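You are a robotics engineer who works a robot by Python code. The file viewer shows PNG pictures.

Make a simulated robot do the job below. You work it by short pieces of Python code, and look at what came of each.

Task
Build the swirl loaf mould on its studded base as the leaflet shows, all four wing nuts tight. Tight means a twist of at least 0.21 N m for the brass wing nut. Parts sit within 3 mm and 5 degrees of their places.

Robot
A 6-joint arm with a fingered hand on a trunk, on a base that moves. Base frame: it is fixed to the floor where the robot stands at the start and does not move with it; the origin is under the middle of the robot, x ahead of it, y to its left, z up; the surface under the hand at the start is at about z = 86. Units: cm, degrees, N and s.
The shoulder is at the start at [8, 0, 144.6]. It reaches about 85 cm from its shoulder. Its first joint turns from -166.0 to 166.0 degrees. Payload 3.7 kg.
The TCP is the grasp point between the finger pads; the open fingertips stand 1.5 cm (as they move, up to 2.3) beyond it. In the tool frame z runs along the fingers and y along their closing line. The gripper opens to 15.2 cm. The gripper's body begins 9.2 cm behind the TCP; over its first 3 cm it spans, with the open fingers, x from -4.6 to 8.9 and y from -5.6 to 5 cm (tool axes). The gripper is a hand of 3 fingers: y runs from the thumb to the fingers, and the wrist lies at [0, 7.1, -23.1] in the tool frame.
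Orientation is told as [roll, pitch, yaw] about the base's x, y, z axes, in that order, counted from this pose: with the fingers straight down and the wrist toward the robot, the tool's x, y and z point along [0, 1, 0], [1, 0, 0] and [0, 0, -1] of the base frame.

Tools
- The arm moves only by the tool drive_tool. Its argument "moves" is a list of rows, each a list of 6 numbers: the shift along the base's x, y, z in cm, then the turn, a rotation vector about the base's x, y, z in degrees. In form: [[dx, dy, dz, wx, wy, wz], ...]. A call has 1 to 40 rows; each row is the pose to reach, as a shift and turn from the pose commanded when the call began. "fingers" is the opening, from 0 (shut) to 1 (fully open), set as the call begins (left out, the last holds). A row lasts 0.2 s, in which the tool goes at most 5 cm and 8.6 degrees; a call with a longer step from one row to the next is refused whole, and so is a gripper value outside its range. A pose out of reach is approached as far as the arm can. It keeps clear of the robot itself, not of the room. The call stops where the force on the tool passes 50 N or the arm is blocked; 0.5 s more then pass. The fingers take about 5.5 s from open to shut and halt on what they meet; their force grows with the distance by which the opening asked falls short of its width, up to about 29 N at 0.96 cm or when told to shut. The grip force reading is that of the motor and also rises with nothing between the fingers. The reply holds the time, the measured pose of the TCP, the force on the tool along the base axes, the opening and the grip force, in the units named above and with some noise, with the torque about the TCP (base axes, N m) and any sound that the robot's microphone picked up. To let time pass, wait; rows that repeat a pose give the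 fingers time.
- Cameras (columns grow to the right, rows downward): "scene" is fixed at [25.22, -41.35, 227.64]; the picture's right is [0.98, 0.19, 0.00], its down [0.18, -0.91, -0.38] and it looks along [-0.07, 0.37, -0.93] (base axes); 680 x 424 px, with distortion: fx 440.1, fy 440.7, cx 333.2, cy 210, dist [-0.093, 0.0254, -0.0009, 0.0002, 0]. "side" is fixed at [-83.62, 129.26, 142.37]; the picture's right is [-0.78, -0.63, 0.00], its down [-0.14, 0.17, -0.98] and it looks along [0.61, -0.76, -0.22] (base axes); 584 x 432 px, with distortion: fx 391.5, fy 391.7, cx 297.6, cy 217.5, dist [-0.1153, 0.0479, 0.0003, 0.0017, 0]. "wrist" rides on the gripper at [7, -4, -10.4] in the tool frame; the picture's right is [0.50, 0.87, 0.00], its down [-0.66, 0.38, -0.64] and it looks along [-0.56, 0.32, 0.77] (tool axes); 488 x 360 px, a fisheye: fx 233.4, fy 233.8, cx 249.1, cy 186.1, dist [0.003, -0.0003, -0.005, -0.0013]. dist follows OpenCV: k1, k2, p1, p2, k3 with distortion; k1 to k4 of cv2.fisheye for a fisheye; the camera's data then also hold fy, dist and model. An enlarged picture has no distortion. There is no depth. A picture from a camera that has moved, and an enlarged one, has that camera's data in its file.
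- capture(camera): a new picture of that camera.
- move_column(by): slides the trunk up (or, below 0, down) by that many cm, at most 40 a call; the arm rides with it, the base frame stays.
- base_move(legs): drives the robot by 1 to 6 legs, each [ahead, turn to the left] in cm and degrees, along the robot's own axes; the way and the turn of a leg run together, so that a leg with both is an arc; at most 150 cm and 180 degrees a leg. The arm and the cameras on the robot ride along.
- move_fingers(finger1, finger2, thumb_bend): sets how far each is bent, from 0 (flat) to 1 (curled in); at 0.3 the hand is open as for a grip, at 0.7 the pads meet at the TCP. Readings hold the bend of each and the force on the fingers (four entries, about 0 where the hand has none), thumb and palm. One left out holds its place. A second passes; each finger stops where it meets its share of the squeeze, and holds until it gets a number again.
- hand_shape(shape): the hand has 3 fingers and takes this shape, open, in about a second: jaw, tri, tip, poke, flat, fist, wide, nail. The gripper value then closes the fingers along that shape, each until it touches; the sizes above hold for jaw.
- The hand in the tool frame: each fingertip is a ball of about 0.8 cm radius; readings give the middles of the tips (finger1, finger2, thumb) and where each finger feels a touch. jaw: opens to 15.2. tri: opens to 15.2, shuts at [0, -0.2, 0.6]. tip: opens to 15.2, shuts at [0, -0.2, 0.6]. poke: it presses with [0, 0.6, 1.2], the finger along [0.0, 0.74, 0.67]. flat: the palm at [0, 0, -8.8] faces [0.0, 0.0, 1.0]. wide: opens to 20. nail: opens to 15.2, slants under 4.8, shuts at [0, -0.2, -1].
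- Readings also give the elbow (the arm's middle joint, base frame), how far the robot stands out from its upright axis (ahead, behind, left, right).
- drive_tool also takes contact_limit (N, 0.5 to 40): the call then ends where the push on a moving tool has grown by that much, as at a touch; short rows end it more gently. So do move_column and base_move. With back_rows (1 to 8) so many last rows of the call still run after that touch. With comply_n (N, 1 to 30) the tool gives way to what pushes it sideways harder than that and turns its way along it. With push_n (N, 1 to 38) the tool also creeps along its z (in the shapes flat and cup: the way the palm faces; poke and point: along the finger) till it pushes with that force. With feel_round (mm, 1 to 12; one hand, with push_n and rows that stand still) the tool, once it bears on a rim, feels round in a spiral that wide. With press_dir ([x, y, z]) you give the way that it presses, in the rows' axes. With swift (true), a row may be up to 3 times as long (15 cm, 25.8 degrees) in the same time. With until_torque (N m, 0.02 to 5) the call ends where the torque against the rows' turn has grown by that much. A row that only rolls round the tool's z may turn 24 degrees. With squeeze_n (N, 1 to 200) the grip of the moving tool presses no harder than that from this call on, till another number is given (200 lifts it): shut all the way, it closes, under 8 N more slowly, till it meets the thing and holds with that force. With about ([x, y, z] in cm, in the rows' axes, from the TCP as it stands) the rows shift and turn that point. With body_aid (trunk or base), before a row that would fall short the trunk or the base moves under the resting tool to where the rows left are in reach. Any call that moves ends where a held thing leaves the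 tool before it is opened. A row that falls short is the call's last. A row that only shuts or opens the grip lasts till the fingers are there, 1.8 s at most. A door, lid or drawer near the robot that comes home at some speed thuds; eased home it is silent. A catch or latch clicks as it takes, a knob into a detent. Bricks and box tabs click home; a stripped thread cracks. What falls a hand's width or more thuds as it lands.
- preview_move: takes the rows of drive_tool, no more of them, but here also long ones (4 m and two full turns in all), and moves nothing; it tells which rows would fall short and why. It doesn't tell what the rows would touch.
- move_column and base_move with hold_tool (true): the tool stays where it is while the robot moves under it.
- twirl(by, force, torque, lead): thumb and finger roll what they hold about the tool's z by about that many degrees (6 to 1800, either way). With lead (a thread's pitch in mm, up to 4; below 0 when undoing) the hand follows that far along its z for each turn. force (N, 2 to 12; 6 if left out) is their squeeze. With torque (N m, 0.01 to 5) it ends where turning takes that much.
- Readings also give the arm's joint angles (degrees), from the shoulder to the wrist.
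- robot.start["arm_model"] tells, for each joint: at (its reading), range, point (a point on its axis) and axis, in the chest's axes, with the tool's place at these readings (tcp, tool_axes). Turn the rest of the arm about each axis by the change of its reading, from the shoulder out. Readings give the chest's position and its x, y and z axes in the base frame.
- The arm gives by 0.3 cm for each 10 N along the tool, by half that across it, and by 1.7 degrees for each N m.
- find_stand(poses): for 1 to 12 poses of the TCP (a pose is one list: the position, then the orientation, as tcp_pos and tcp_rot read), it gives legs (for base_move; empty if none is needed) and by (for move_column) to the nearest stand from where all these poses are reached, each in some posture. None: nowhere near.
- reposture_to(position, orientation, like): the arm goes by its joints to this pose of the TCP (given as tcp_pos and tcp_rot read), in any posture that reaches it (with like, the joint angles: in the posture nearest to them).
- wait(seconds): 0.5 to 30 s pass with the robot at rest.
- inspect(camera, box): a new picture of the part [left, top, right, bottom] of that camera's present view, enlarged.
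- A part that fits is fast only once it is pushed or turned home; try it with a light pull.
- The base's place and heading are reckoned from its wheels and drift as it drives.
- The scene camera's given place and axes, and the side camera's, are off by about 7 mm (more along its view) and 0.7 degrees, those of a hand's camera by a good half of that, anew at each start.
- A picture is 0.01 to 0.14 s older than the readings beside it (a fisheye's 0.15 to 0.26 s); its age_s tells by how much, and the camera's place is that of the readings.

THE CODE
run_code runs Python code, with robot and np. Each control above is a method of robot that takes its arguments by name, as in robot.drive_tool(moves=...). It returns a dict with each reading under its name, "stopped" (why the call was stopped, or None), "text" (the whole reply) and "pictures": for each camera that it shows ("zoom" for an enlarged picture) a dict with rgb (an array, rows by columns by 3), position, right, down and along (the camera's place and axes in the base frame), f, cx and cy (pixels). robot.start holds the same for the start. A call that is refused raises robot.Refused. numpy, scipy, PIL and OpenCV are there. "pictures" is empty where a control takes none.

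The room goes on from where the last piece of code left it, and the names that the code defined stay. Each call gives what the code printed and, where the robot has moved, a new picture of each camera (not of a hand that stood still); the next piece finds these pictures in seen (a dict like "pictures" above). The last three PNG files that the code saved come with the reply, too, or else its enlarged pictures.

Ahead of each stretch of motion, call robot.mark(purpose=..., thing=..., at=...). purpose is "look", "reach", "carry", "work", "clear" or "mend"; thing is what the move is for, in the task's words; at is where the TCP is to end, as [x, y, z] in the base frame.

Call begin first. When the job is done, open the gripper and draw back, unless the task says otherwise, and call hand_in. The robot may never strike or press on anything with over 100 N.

Request:
begin()

```text
The code runs in /workdir/runs/start0.
clock: 0.0
tcp_pos: [53.43, -6.2, 92.32]
tcp_rot: [0.0, 0.1, 0.0]
force: [0.4, 0.6, -0.3]
wrist_torque: [-0.04, -0.01, -0.03]
gripper_width: 15.19
finger_force: 0.1
shape: jaw
bend: [0.3, 0.3, 0.3]
finger forces: [0.0, 0.0, 0.0, 0.1, 0.0, 0.0]
fingertips: [[7.33, 4.22, 0.62], [-7.26, 4.24, 0.63], [-0.02, -8.36, 0.6]]
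joint angles: [6.7, 49.9, 0.0, 25.5, -4.7, -115.2, -7.2]
elbow: [36.12, -3.2, 125.12]
trunk travel left (down, up): [-80.6, 3.4]
robot x, y, heading: [0.28, -0.32, -0.0]
stands out: [65.9, 26.8, 30.4, 30.4]
chest position: [-0.11, -0.03, 144.55]
chest axes: [[1.0, 0.0, 0.0], [0.0, 1.0, 0.0], [0.0, 0.0, 1.0]]
at 0 s; pictures: scene, wrist, side
```

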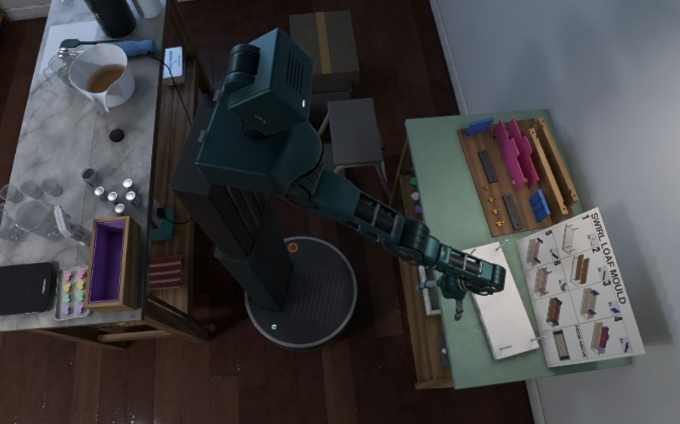

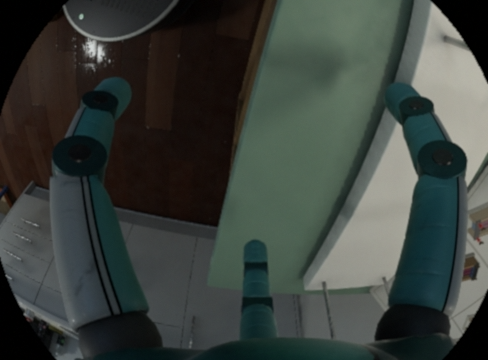

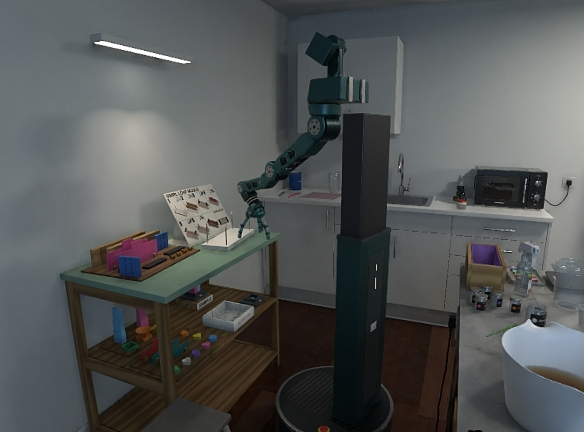

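```python
from PIL import Image
import cv2, os
print(robot.start.keys())
print(robot.start['arm_model'])
def save(p,name,scale=1):
    im=Image.fromarray(p['rgb'] if isinstance(p,dict) else p)
    if scale!=1: im=im.resize((int(im.width*scale),int(im.height*scale)),Image.LANCZOS)
    im.save(name); return im
def zoom(cam,box,name=None):
    r=robot.inspect(camera=cam,box=box)
    p=r['pictures']['zoom']
    if name: save(p,name)
    return p
z1=zoom('scene',[505,195,660,375],'leaf.png')
z2=zoom('scene',[445,105,595,245],'tray.png')
z3=zoom('scene',[440,230,560,370],'base.png')
print({k:v for k,v in z1.items() if k!='rgb'},z1['rgb'].shape)
print({k:v for k,v in robot.start['pictures']['scene'].items() if k!='rgb'})
```

```text
dict_keys(['stopped', 'text', 'clock', 'tcp_pos', 'tcp_rot', 'force', 'wrist_torque', 'gripper_width', 'finger_force', 'shape', 'bend', 'finger forces', 'fingertips', 'joint angles', 'elbow', 'trunk travel left (down, up)', 'robot x, y, heading', 'stands out', 'chest position', 'chest axes', 'pictures', 'arm_model'])
{'at': [6.69, 49.95, 0.0, 25.48, -4.74, -115.17, -7.15], 'range': [[-164.0, 164.0], [-66.0, 124.0], [0.0, 0.0], [2.0, 147.0], [-164.0, 164.0], [-115.0, 55.0], [-172.0, 172.0]], 'point': [[7.99, 0.0, 9.83], [7.99, 0.0, 0.01], [15.78, -0.91, -6.58], [36.18, -3.3, -19.27], [43.36, -4.14, -24.77], [60.46, -6.15, -29.25], [55.96, -6.15, -34.61]], 'axis': [[0.0, 0.0, -1.0], [-0.1164, -0.9932, 0.0], [0.0, 0.0, 0.0], [-0.1164, -0.9932, 0.0], [0.9613, -0.1127, -0.2515], [-0.0954, -0.9922, 0.0801], [-0.6428, 0.0, -0.766]], 'slides': [False, False, False, False, False, False, False], 'tcp': [53.39, -6.15, -52.3], 'tool_axes': [[0.0, 1.0, 0.0], [1.0, 0.0, 0.0], [0.0, 0.0, -1.0]]}
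{'position': array([ 25.22, -41.35, 227.64]), 'right': array([0.9809, 0.1944, 0.    ]), 'down': array([ 0.1799, -0.9078, -0.3788]), 'along': array([-0.0736,  0.3716, -0.9255]), 'f': 977.8, 'cx': -147.4, 'cy': 34.2, 'age_s': 0.021} (423, 680, 3)
{'position': array([ 25.22, -41.35, 227.64]), 'right': array([0.9809, 0.1944, 0.    ]), 'down': array([ 0.1799, -0.9078, -0.3788]), 'along': array([-0.0736,  0.3716, -0.9255]), 'f': 440.1, 'cx': 333.2, 'cy': 210.0, 'fy': 440.7, 'dist': array([-0.093 ,  0.0254, -0.0009,  0.0002,  0.    ]), 'model': 'radial', 'age_s': 0.021}
at 0 s; pictures: leaf.png, tray.png, base.png
```

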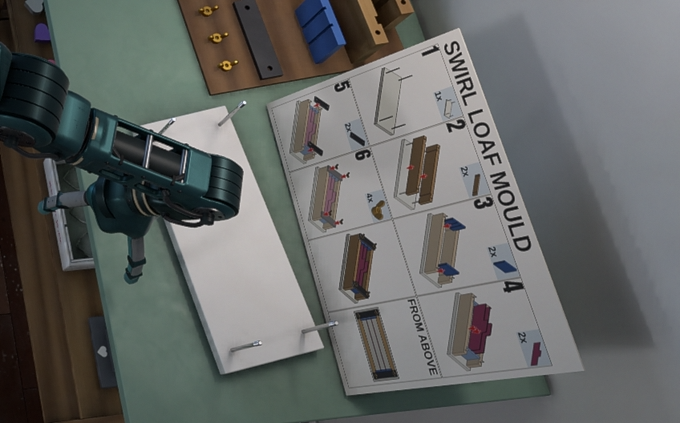

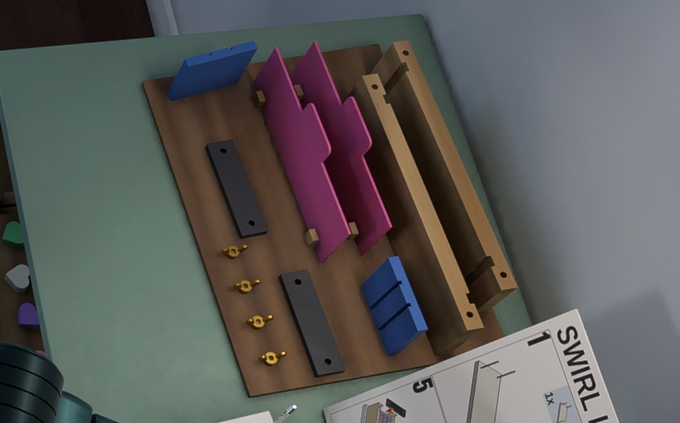

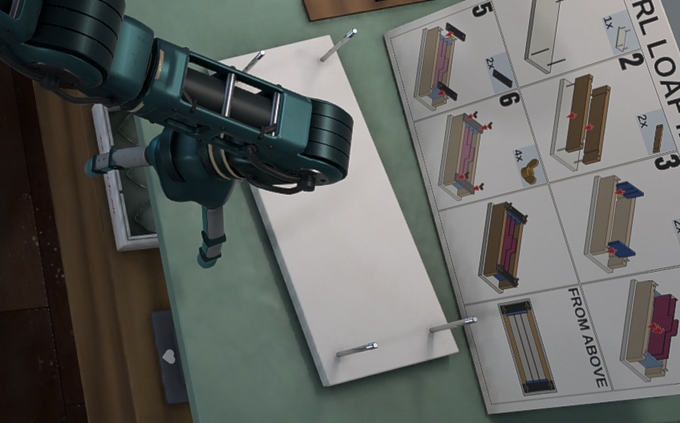

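```python
def zc(cam,cx,cy,w,name=None):
    W,H={'scene':(680,424),'side':(584,432),'wrist':(488,360)}[cam]
    h=w*H/W
    return zoom(cam,[cx-w/2,cy-h/2,cx+w/2,cy+h/2],name)
def panel(cx,cy,w=80):
    p=zc('scene',cx,cy,w)
    im=Image.fromarray(p['rgb']).rotate(75,expand=False,resample=Image.BICUBIC)
    return np.array(im)[:,100:580]
a=[panel(*c) for c in [(573,236),(584,268),(595,300),(606,337),(537,250),(546,279),(555,312),(565,346)]]
save(np.vstack([np.hstack(a[:2]),np.hstack(a[2:4])]),'p1.png',1.4)
save(np.vstack([np.hstack(a[4:6]),np.hstack(a[6:8])]),'p2.png',1.4)
```

```text
at 0 s; pictures: p1.png, p2.png
```

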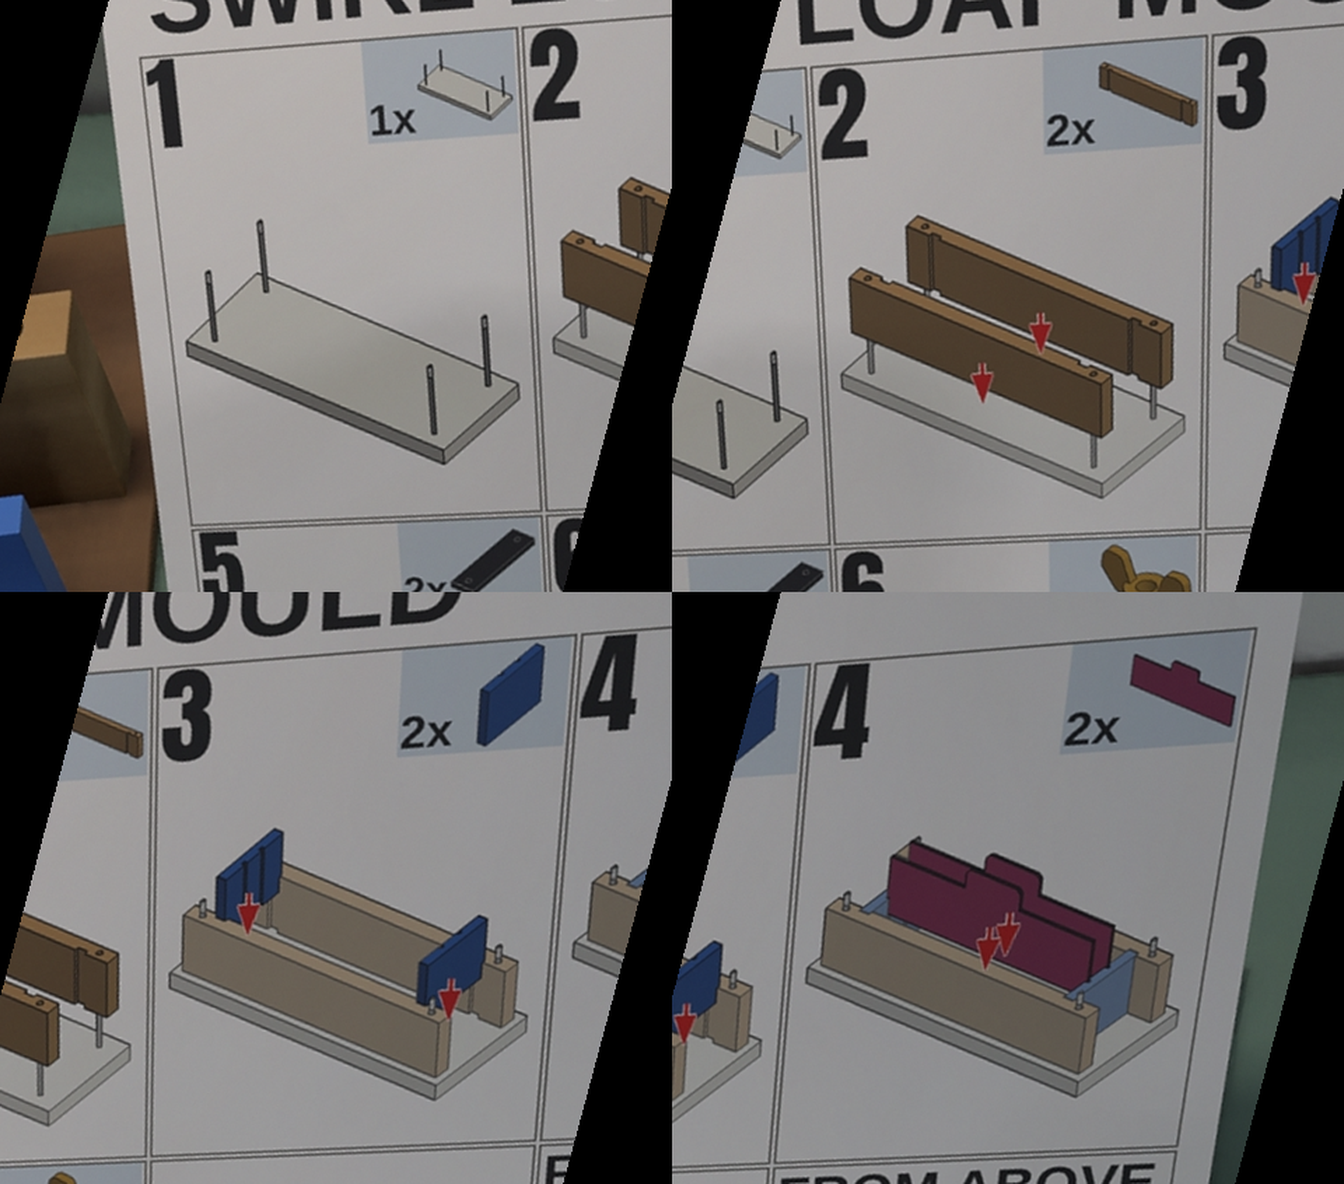

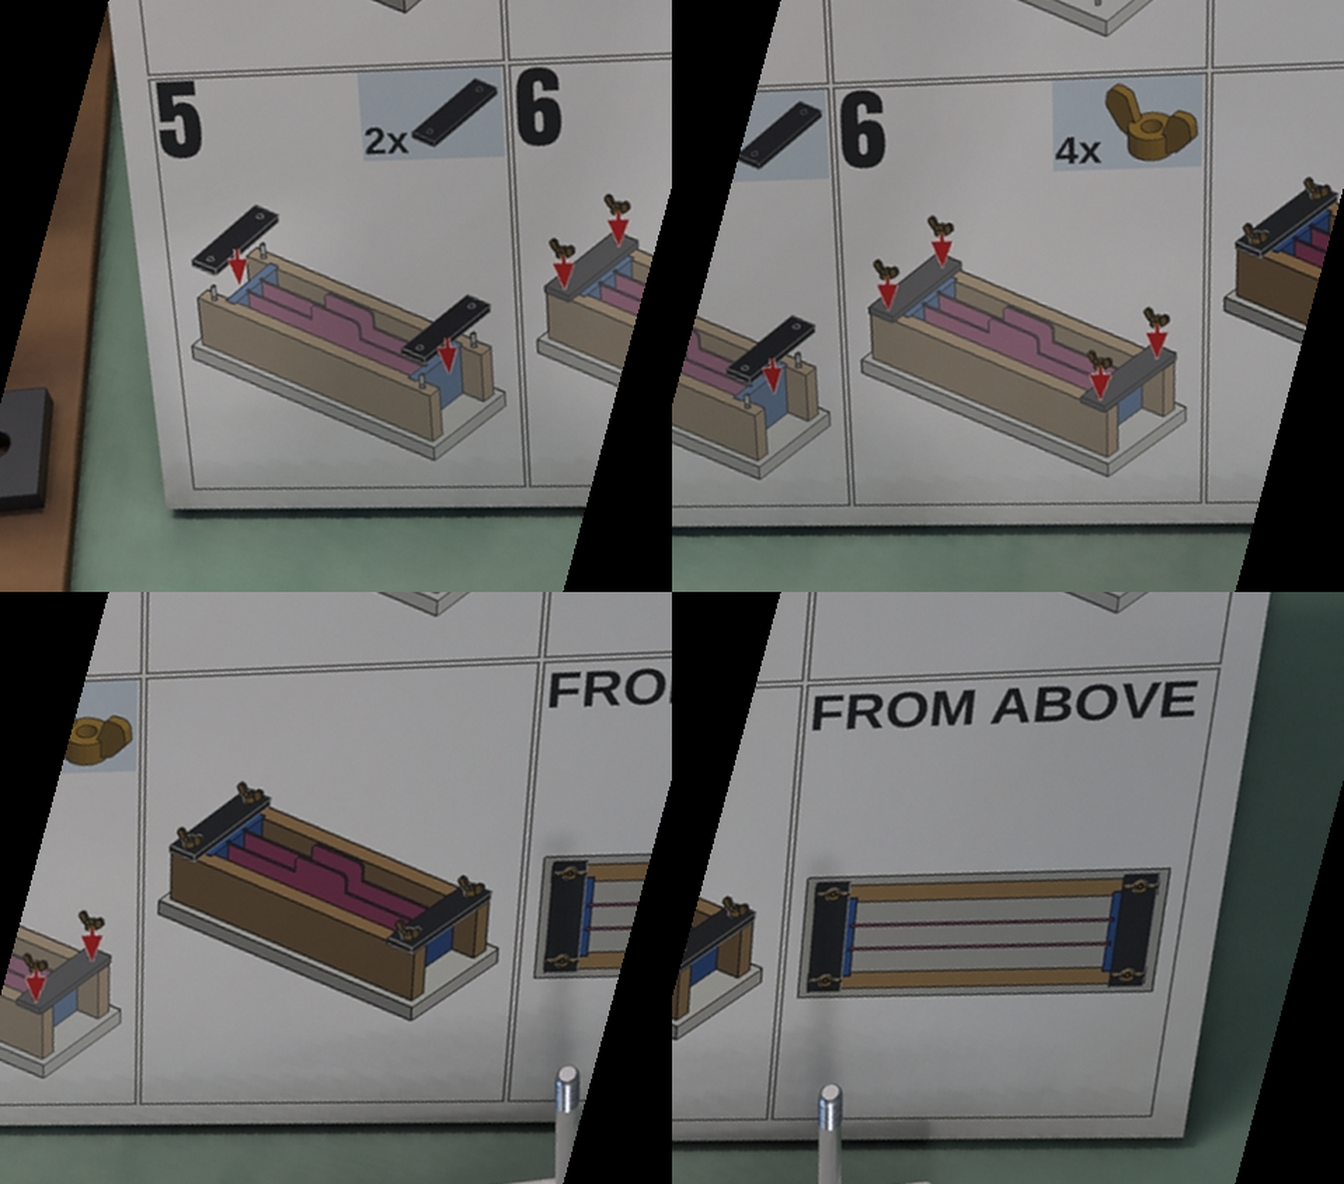

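```python
Z={}
def grid(ps,name,scale=1.0,cols=2):
    ims=[p['rgb'] if isinstance(p,dict) else p for p in ps]
    H=max(i.shape[0] for i in ims);W=max(i.shape[1] for i in ims)
    rows=(len(ims)+cols-1)//cols
    out=np.zeros((H*rows,W*cols,3),np.uint8)
    for k,i in enumerate(ims):
        out[(k//cols)*H:(k//cols)*H+i.shape[0],(k%cols)*W:(k%cols)*W+i.shape[1]]=i
    save(out,name,scale)
Z['t1']=zc('scene',510,145,113); save(Z['t1'],'a.png',2)
Z['t2']=zc('scene',530,205,113); save(Z['t2'],'b.png',2)
Z['s1']=zc('side',140,255,140); save(Z['s1'],'c.png',2)
for k in Z: print(k,Z[k]['rgb'].shape,Z[k]['f'],Z[k]['cx'],Z[k]['cy'])
```

```text
t1 (423, 680, 3) 2513.1 -691.6 591.0
t2 (423, 680, 3) 2505.7 -806.1 239.8
s1 (436, 584, 3) 1526.8 928.0 65.4
at 0 s; pictures: a.png, b.png, c.png
```

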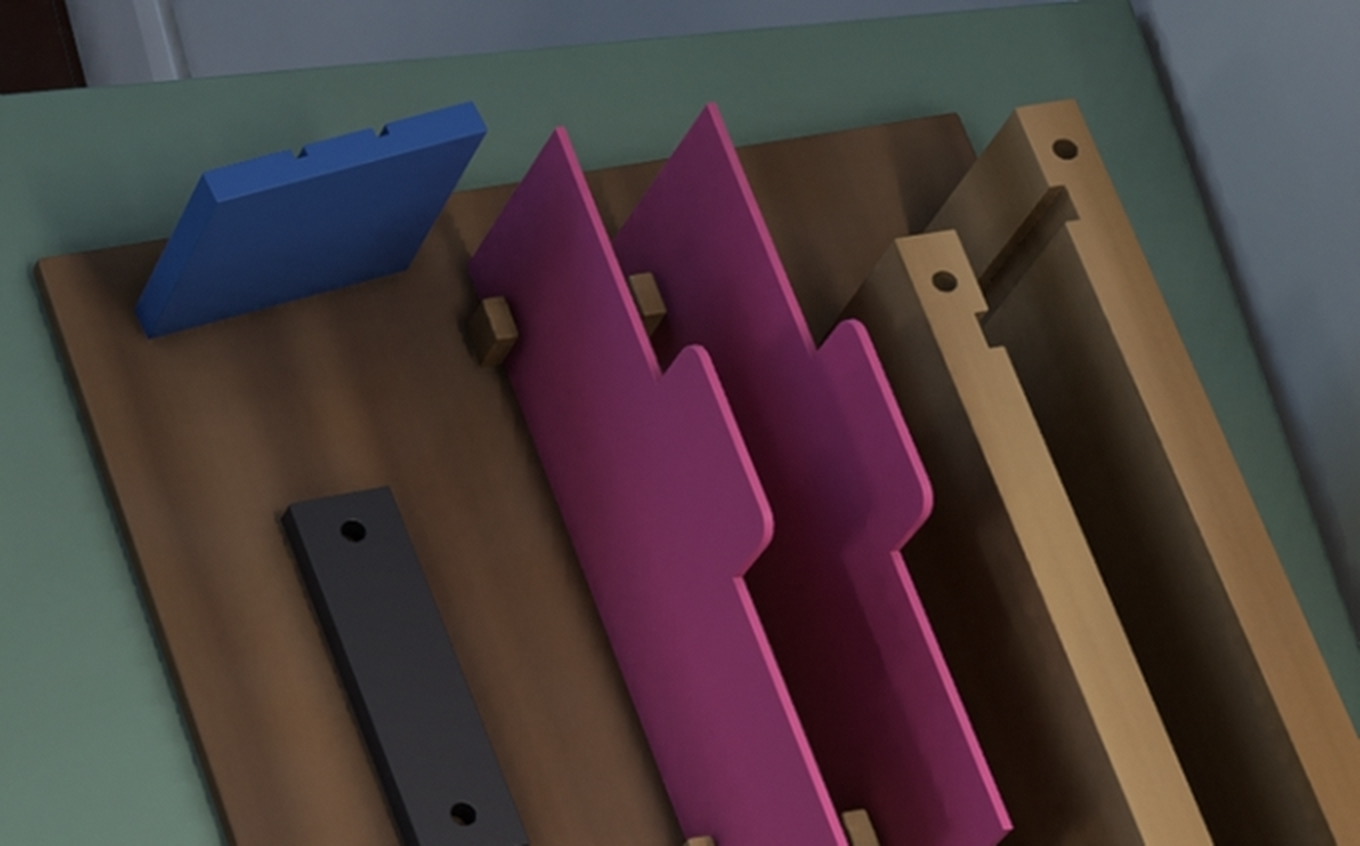

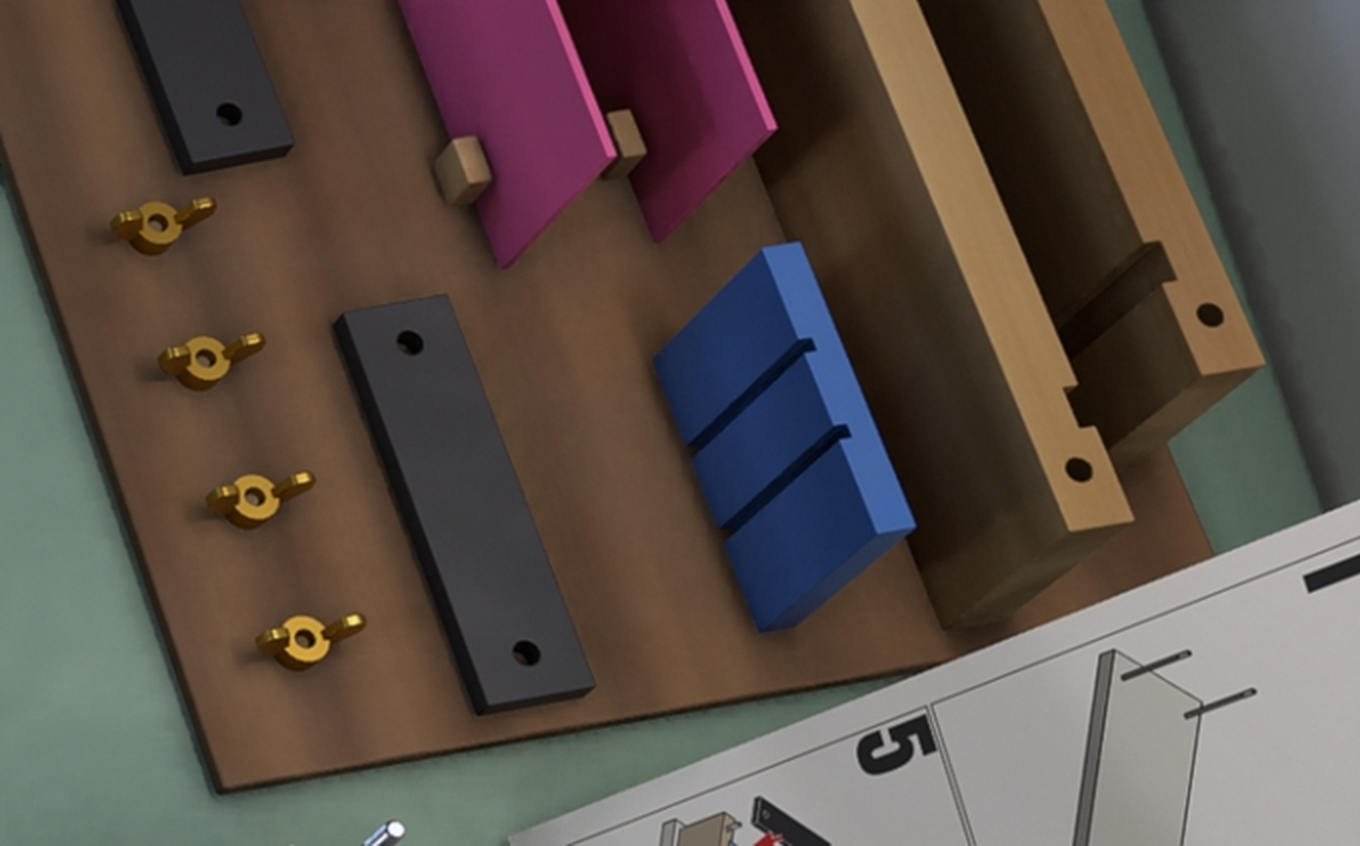

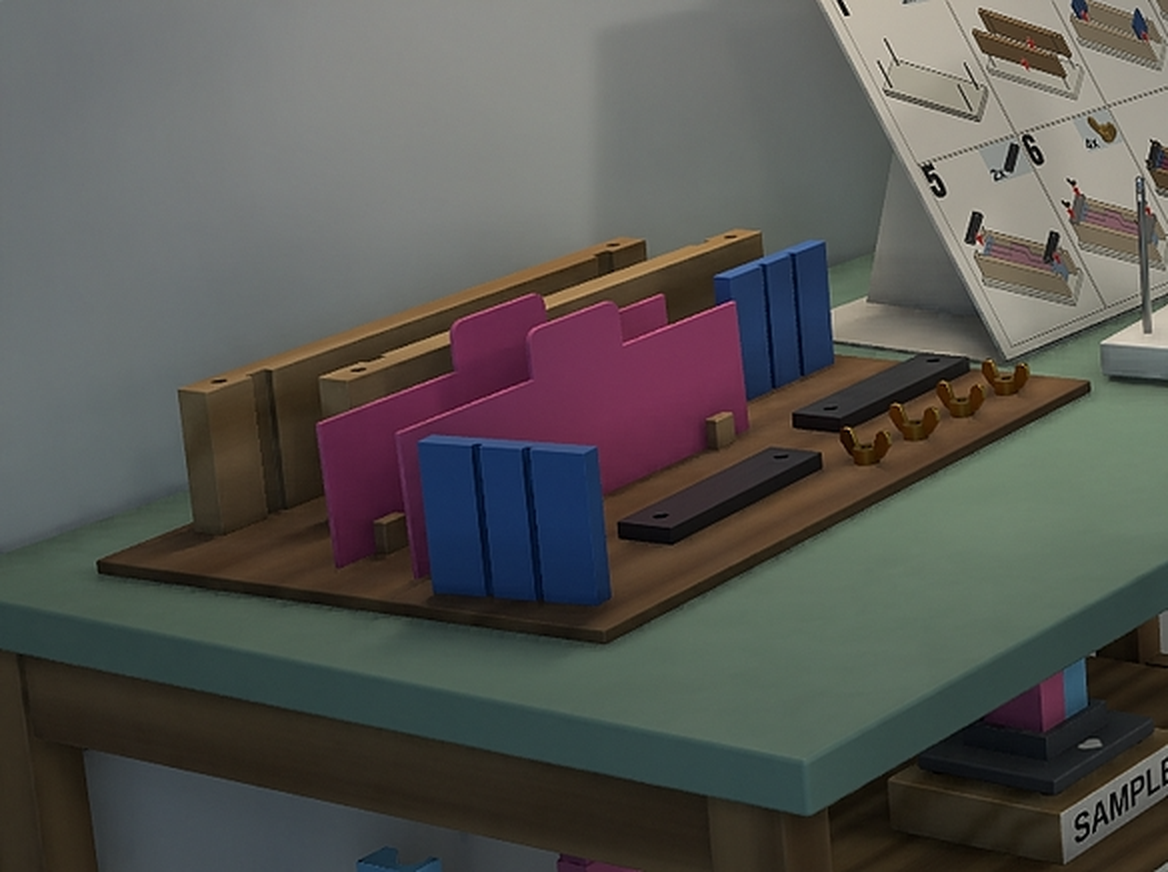

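```python
Z['b1']=zc('scene',478,265,113); save(Z['b1'],'a.png',2)
Z['b2']=zc('scene',505,335,113); save(Z['b2'],'b.png',2)
Z['s2']=zc('side',238,222,97); save(Z['s2'],'c.png',2)
```

```text
at 0 s; pictures: a.png, b.png, c.png
```

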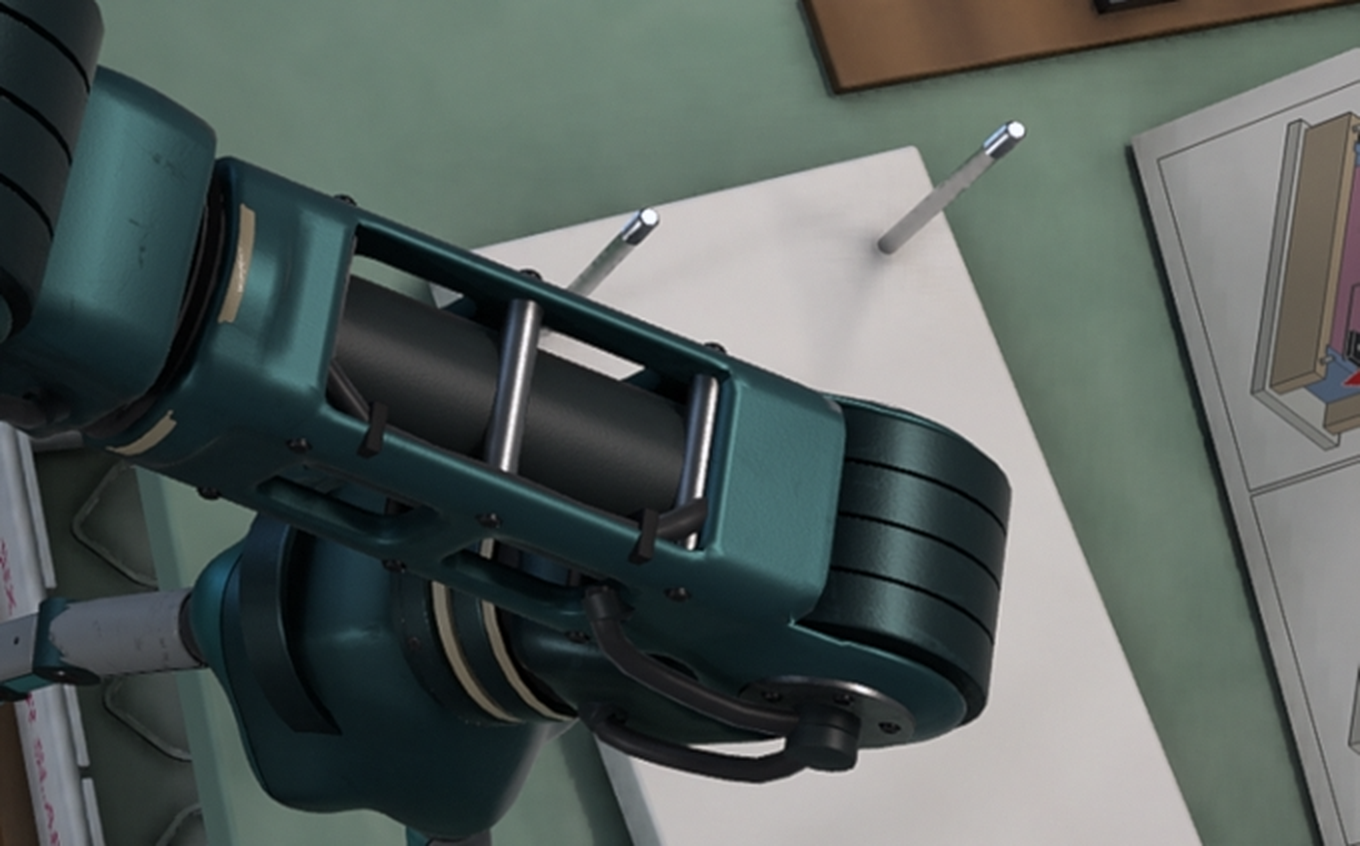

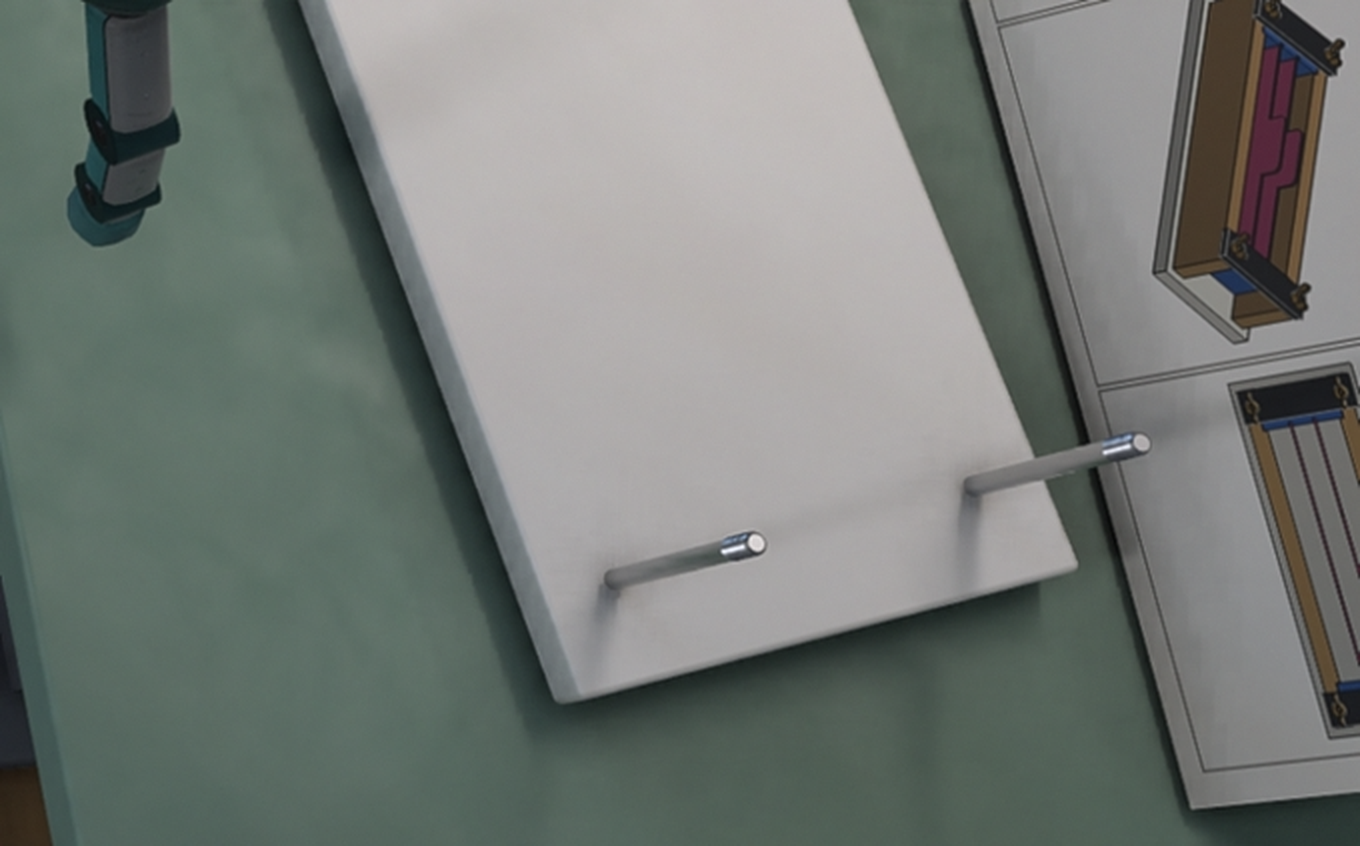

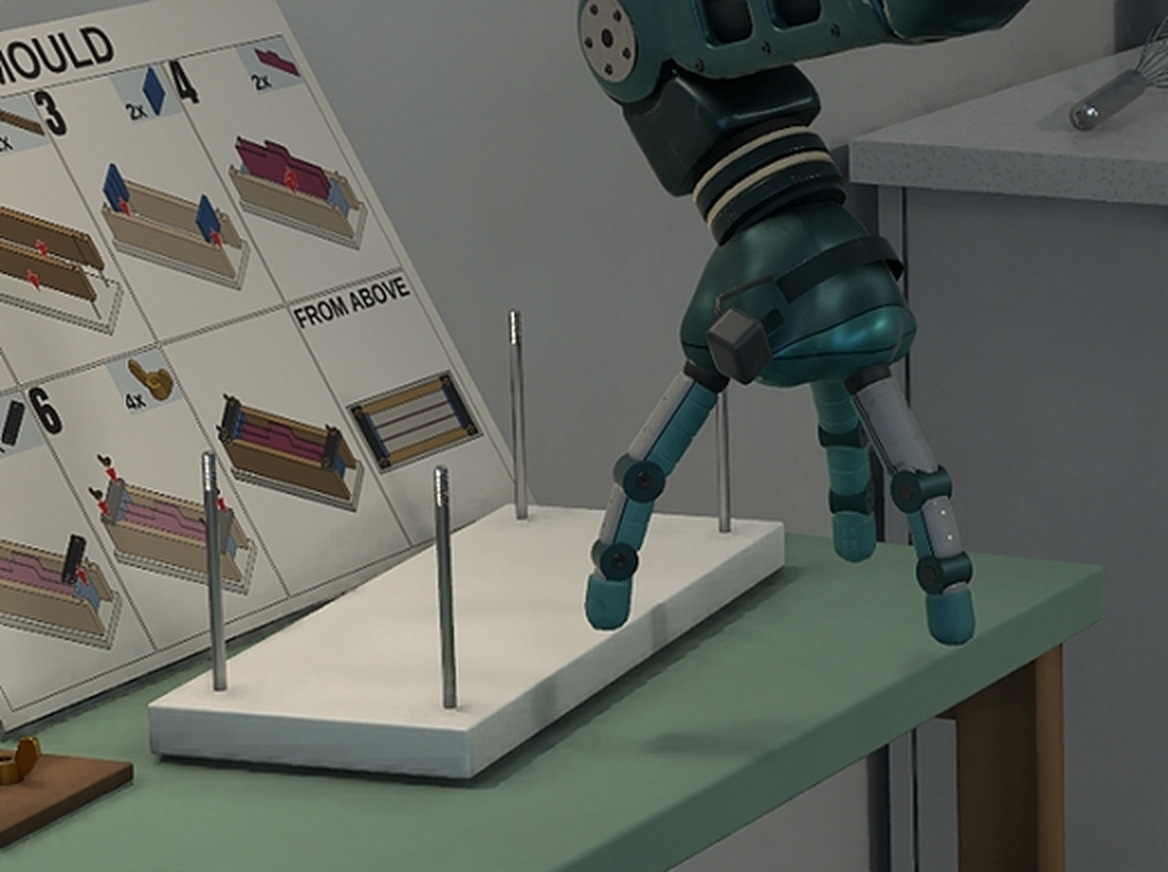

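```python
from scipy.spatial.transform import Rotation as Rot
from scipy.optimize import least_squares
np.set_printoptions(precision=2,suppress=True,linewidth=150)
def camR(p):
    M=np.array([p['right'],p['down'],p['along']],float).T
    U,S,Vt=np.linalg.svd(M); return U@Vt
def nrm(p,u,v,s=2.0):
    # pixel in picture shown at scale s -> normalized ray in the camera
    x=(u+0.5)/s-0.5; y=(v+0.5)/s-0.5
    d=np.array([(x-p['cx'])/p['f'],(y-p['cy'])/p['f'],1.0]); return d/np.linalg.norm(d)
def ray0(p,u,v,s=2.0):
    return np.array(p['position'],float),camR(p)@nrm(p,u,v,s)
def tri(rays):
    A=np.zeros((3,3));b=np.zeros(3)
    for o,d in rays:
        M=np.eye(3)-np.outer(d,d);A+=M;b+=M@o
    X=np.linalg.solve(A,b)
    return X,[float(np.linalg.norm(np.cross(X-o,d))) for o,d in rays]
OBS={ # name: list of (zoomkey,u,v)
 'stFL_top':[('b1',1016,130),('s2',208,454)],
 'stNL_top':[('b1',650,217),('s2',441,467)],
 'stFR_top':[('b2',1141,443),('s2',514,312)],
 'stFL_bot':[('b1',885,246),('s2',220,689)],
 'stFR_bot':[('b2',972,486),('s2',521,517)],
 'stNR_bot':[('b2',613,579),('s2',725,531)],
 'baseFL':[('b1',916,146),('s2',150,705)],
 'baseFR':[('b2',1078,568),('s2',508,505)],
 'baseNR':[('b2',582,697),('s2',783,522)],
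 'sideF_hL':[('t1',1065,149),('s1',219,381)],
 'sideN_hL':[('t1',944,281),('s1',359,370)],
 'sideF_hR':[('t2',1210,315),('s1',613,245)],
 'sideN_hR':[('t2',1078,470),('s1',731,237)],
 'bar1_hL':[('t1',352,531),('s1',660,516)],
 'bar1_hR':[('t2',229,114),('s1',781,457)],
 'bar2_hL':[('t2',409,343),('s1',830,408)],
 'bar2_hR':[('t2',526,653),('s1',933,360)],
 'end1_a':[('t1',204,173),('s1',587,454)],
 'end1_b':[('t1',473,101),('s1',418,442)],
 'end1_c':[('t1',217,203),('s1',598,447)],
 'end2_a':[('t2',763,249),('s1',729,275)],
 'end2_b':[('t2',877,533),('s1',826,241)],
 'divN_L':[('t1',560,128),('s1',399,433)],
 'divF_L':[('t1',711,103),('s1',319,424)],
 'divN_R':[('t2',611,157),('s1',734,301)],
 'divF_R':[('t2',772,128),('s1',663,295)],
 'trayNL':[('t1',39,260),('s1',606,633)],
 'trayFL':[('t1',958,113),('s1',97,563)],
 'trayNR':[('t2',223,790),('s1',1089,381)],
 'f2':[('b2',102,213),('s2',853,541)],
}
for k,o in OBS.items():
    X,e=tri([ray0(Z[a],u,v) for a,u,v in o]); print(k,X,np.round(e[0],2))
print(robot.start['tcp_pos'],robot.start['fingertips'])
```

```text
stFL_top [70.4  11.27 97.03] 0.42
stNL_top [60.9   6.89 97.08] 0.44
stFR_top [ 83.21 -16.69  96.91] 0.68
stFL_bot [70.48 11.2  86.78] 0.38
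stFR_bot [ 83.28 -16.75  86.72] 0.64
stNR_bot [ 73.76 -21.12  86.67] 0.67
baseFL [71.16 14.38 86.72] 0.45
baseFR [ 86.16 -18.39  86.57] 0.71
baseNR [ 73.11 -24.34  86.57] 0.68
sideF_hL [83.42 62.17 93.25] 0.01
sideN_hL [79.75 56.45 93.23] 0.06
sideF_hR [94.57 33.58 93.22] 0.31
sideN_hR [90.71 27.77 93.21] 0.36
bar1_hL [64.21 48.45 86.11] 0.04
bar1_hR [68.22 38.79 86.09] 0.17
bar2_hL [74.08 31.88 86.12] 0.22
bar2_hR [77.88 22.17 86.13] 0.34
end1_a [56.84 56.02 93.17] 0.04
end1_b [65.04 60.43 93.19] 0.03
end1_c [57.38 55.07 93.14] 0.03
end2_a [81.7  33.23 93.34] 0.2
end2_b [85.   24.63 93.24] 0.36
divN_L [67.84 60.07 93.  ] 0.01
divF_L [72.5  61.95 93.01] 0.01
divN_R [77.33 35.6  93.01] 0.21
divF_R [81.99 37.47 93.  ] 0.26
trayNL [53.69 57.54 84.93] 0.01
trayFL [83.45 69.29 84.99] 0.01
trayNR [69.58 16.53 84.97] 0.3
f2 [ 58.58 -14.57  89.93] 0.51
[53.43, -6.2, 92.32] [[7.33, 4.22, 0.62], [-7.26, 4.24, 0.63], [-0.02, -8.36, 0.6]]
at 0 s; pictures: none, as the robot has not moved
```

```python
Z['o1']=zc('scene',370,270,400); save(Z['o1'],'a.png',2)
Z['o2']=zc('side',240,320,330); save(Z['o2'],'b.png',2)
Z['h1']=zc('scene',445,300,113); save(Z['h1'],'c.png',2)
```

```text
Traceback (most recent call last):
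  File "code6", line 2, in <module>
    Z['o2']=zc('side',240,320,330); save(Z['o2'],'b.png',2)
            ~~^^^^^^^^^^^^^^^^^^^^
  File "code2", line 4, in zc
    return zoom(cam,[cx-w/2,cy-h/2,cx+w/2,cy+h/2],name)
  File "code1", line 10, in zoom
    r=robot.inspect(camera=cam,box=box)
Refused: 442.05479452054794 is not a number from 0 to 432
at 0 s; pictures: a.png
```

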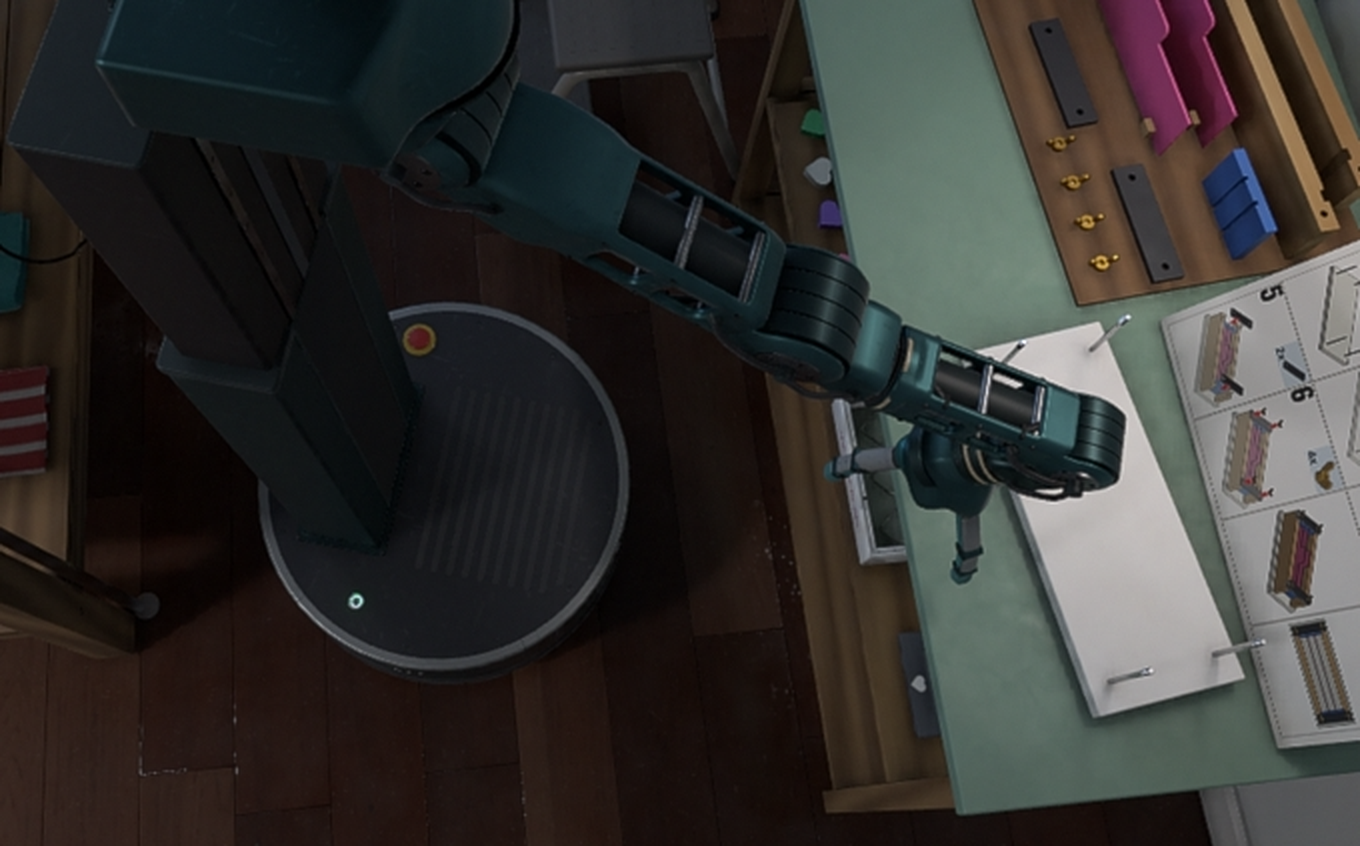

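```python
def zc(cam,cx,cy,w,name=None):
    W,H={'scene':(680,424),'side':(584,432),'wrist':(488,360)}[cam]
    h=w*H/W
    cx=min(max(cx,w/2),W-w/2); cy=min(max(cy,h/2),H-h/2)
    r=robot.inspect(camera=cam,box=[max(0,cx-w/2),max(0,cy-h/2),min(W,cx+w/2),min(H,cy+h/2)])
    p=r['pictures']['zoom']; p['cam']=cam
    p['rd']={k:v for k,v in r.items() if k!='pictures'}
    if name: save(p,name)
    return p
for k in Z: Z[k]['cam']='side' if k[0]=='s' else 'scene'
Z['o2']=zc('side',230,320,360); save(Z['o2'],'b.png',2)
Z['o3']=zc('scene',370,160,300); save(Z['o3'],'a.png',2)
Z['h1']=zc('scene',445,300,113); save(Z['h1'],'c.png',2)
print(Z['h1']['rd'])
```

```text
{'stopped': None, 'text': '5.81 times; it has an f, cx and cy of its own', '5.81 times; it has an f, cx and cy of its own': ''}
at 0 s; pictures: b.png, a.png, c.png
```

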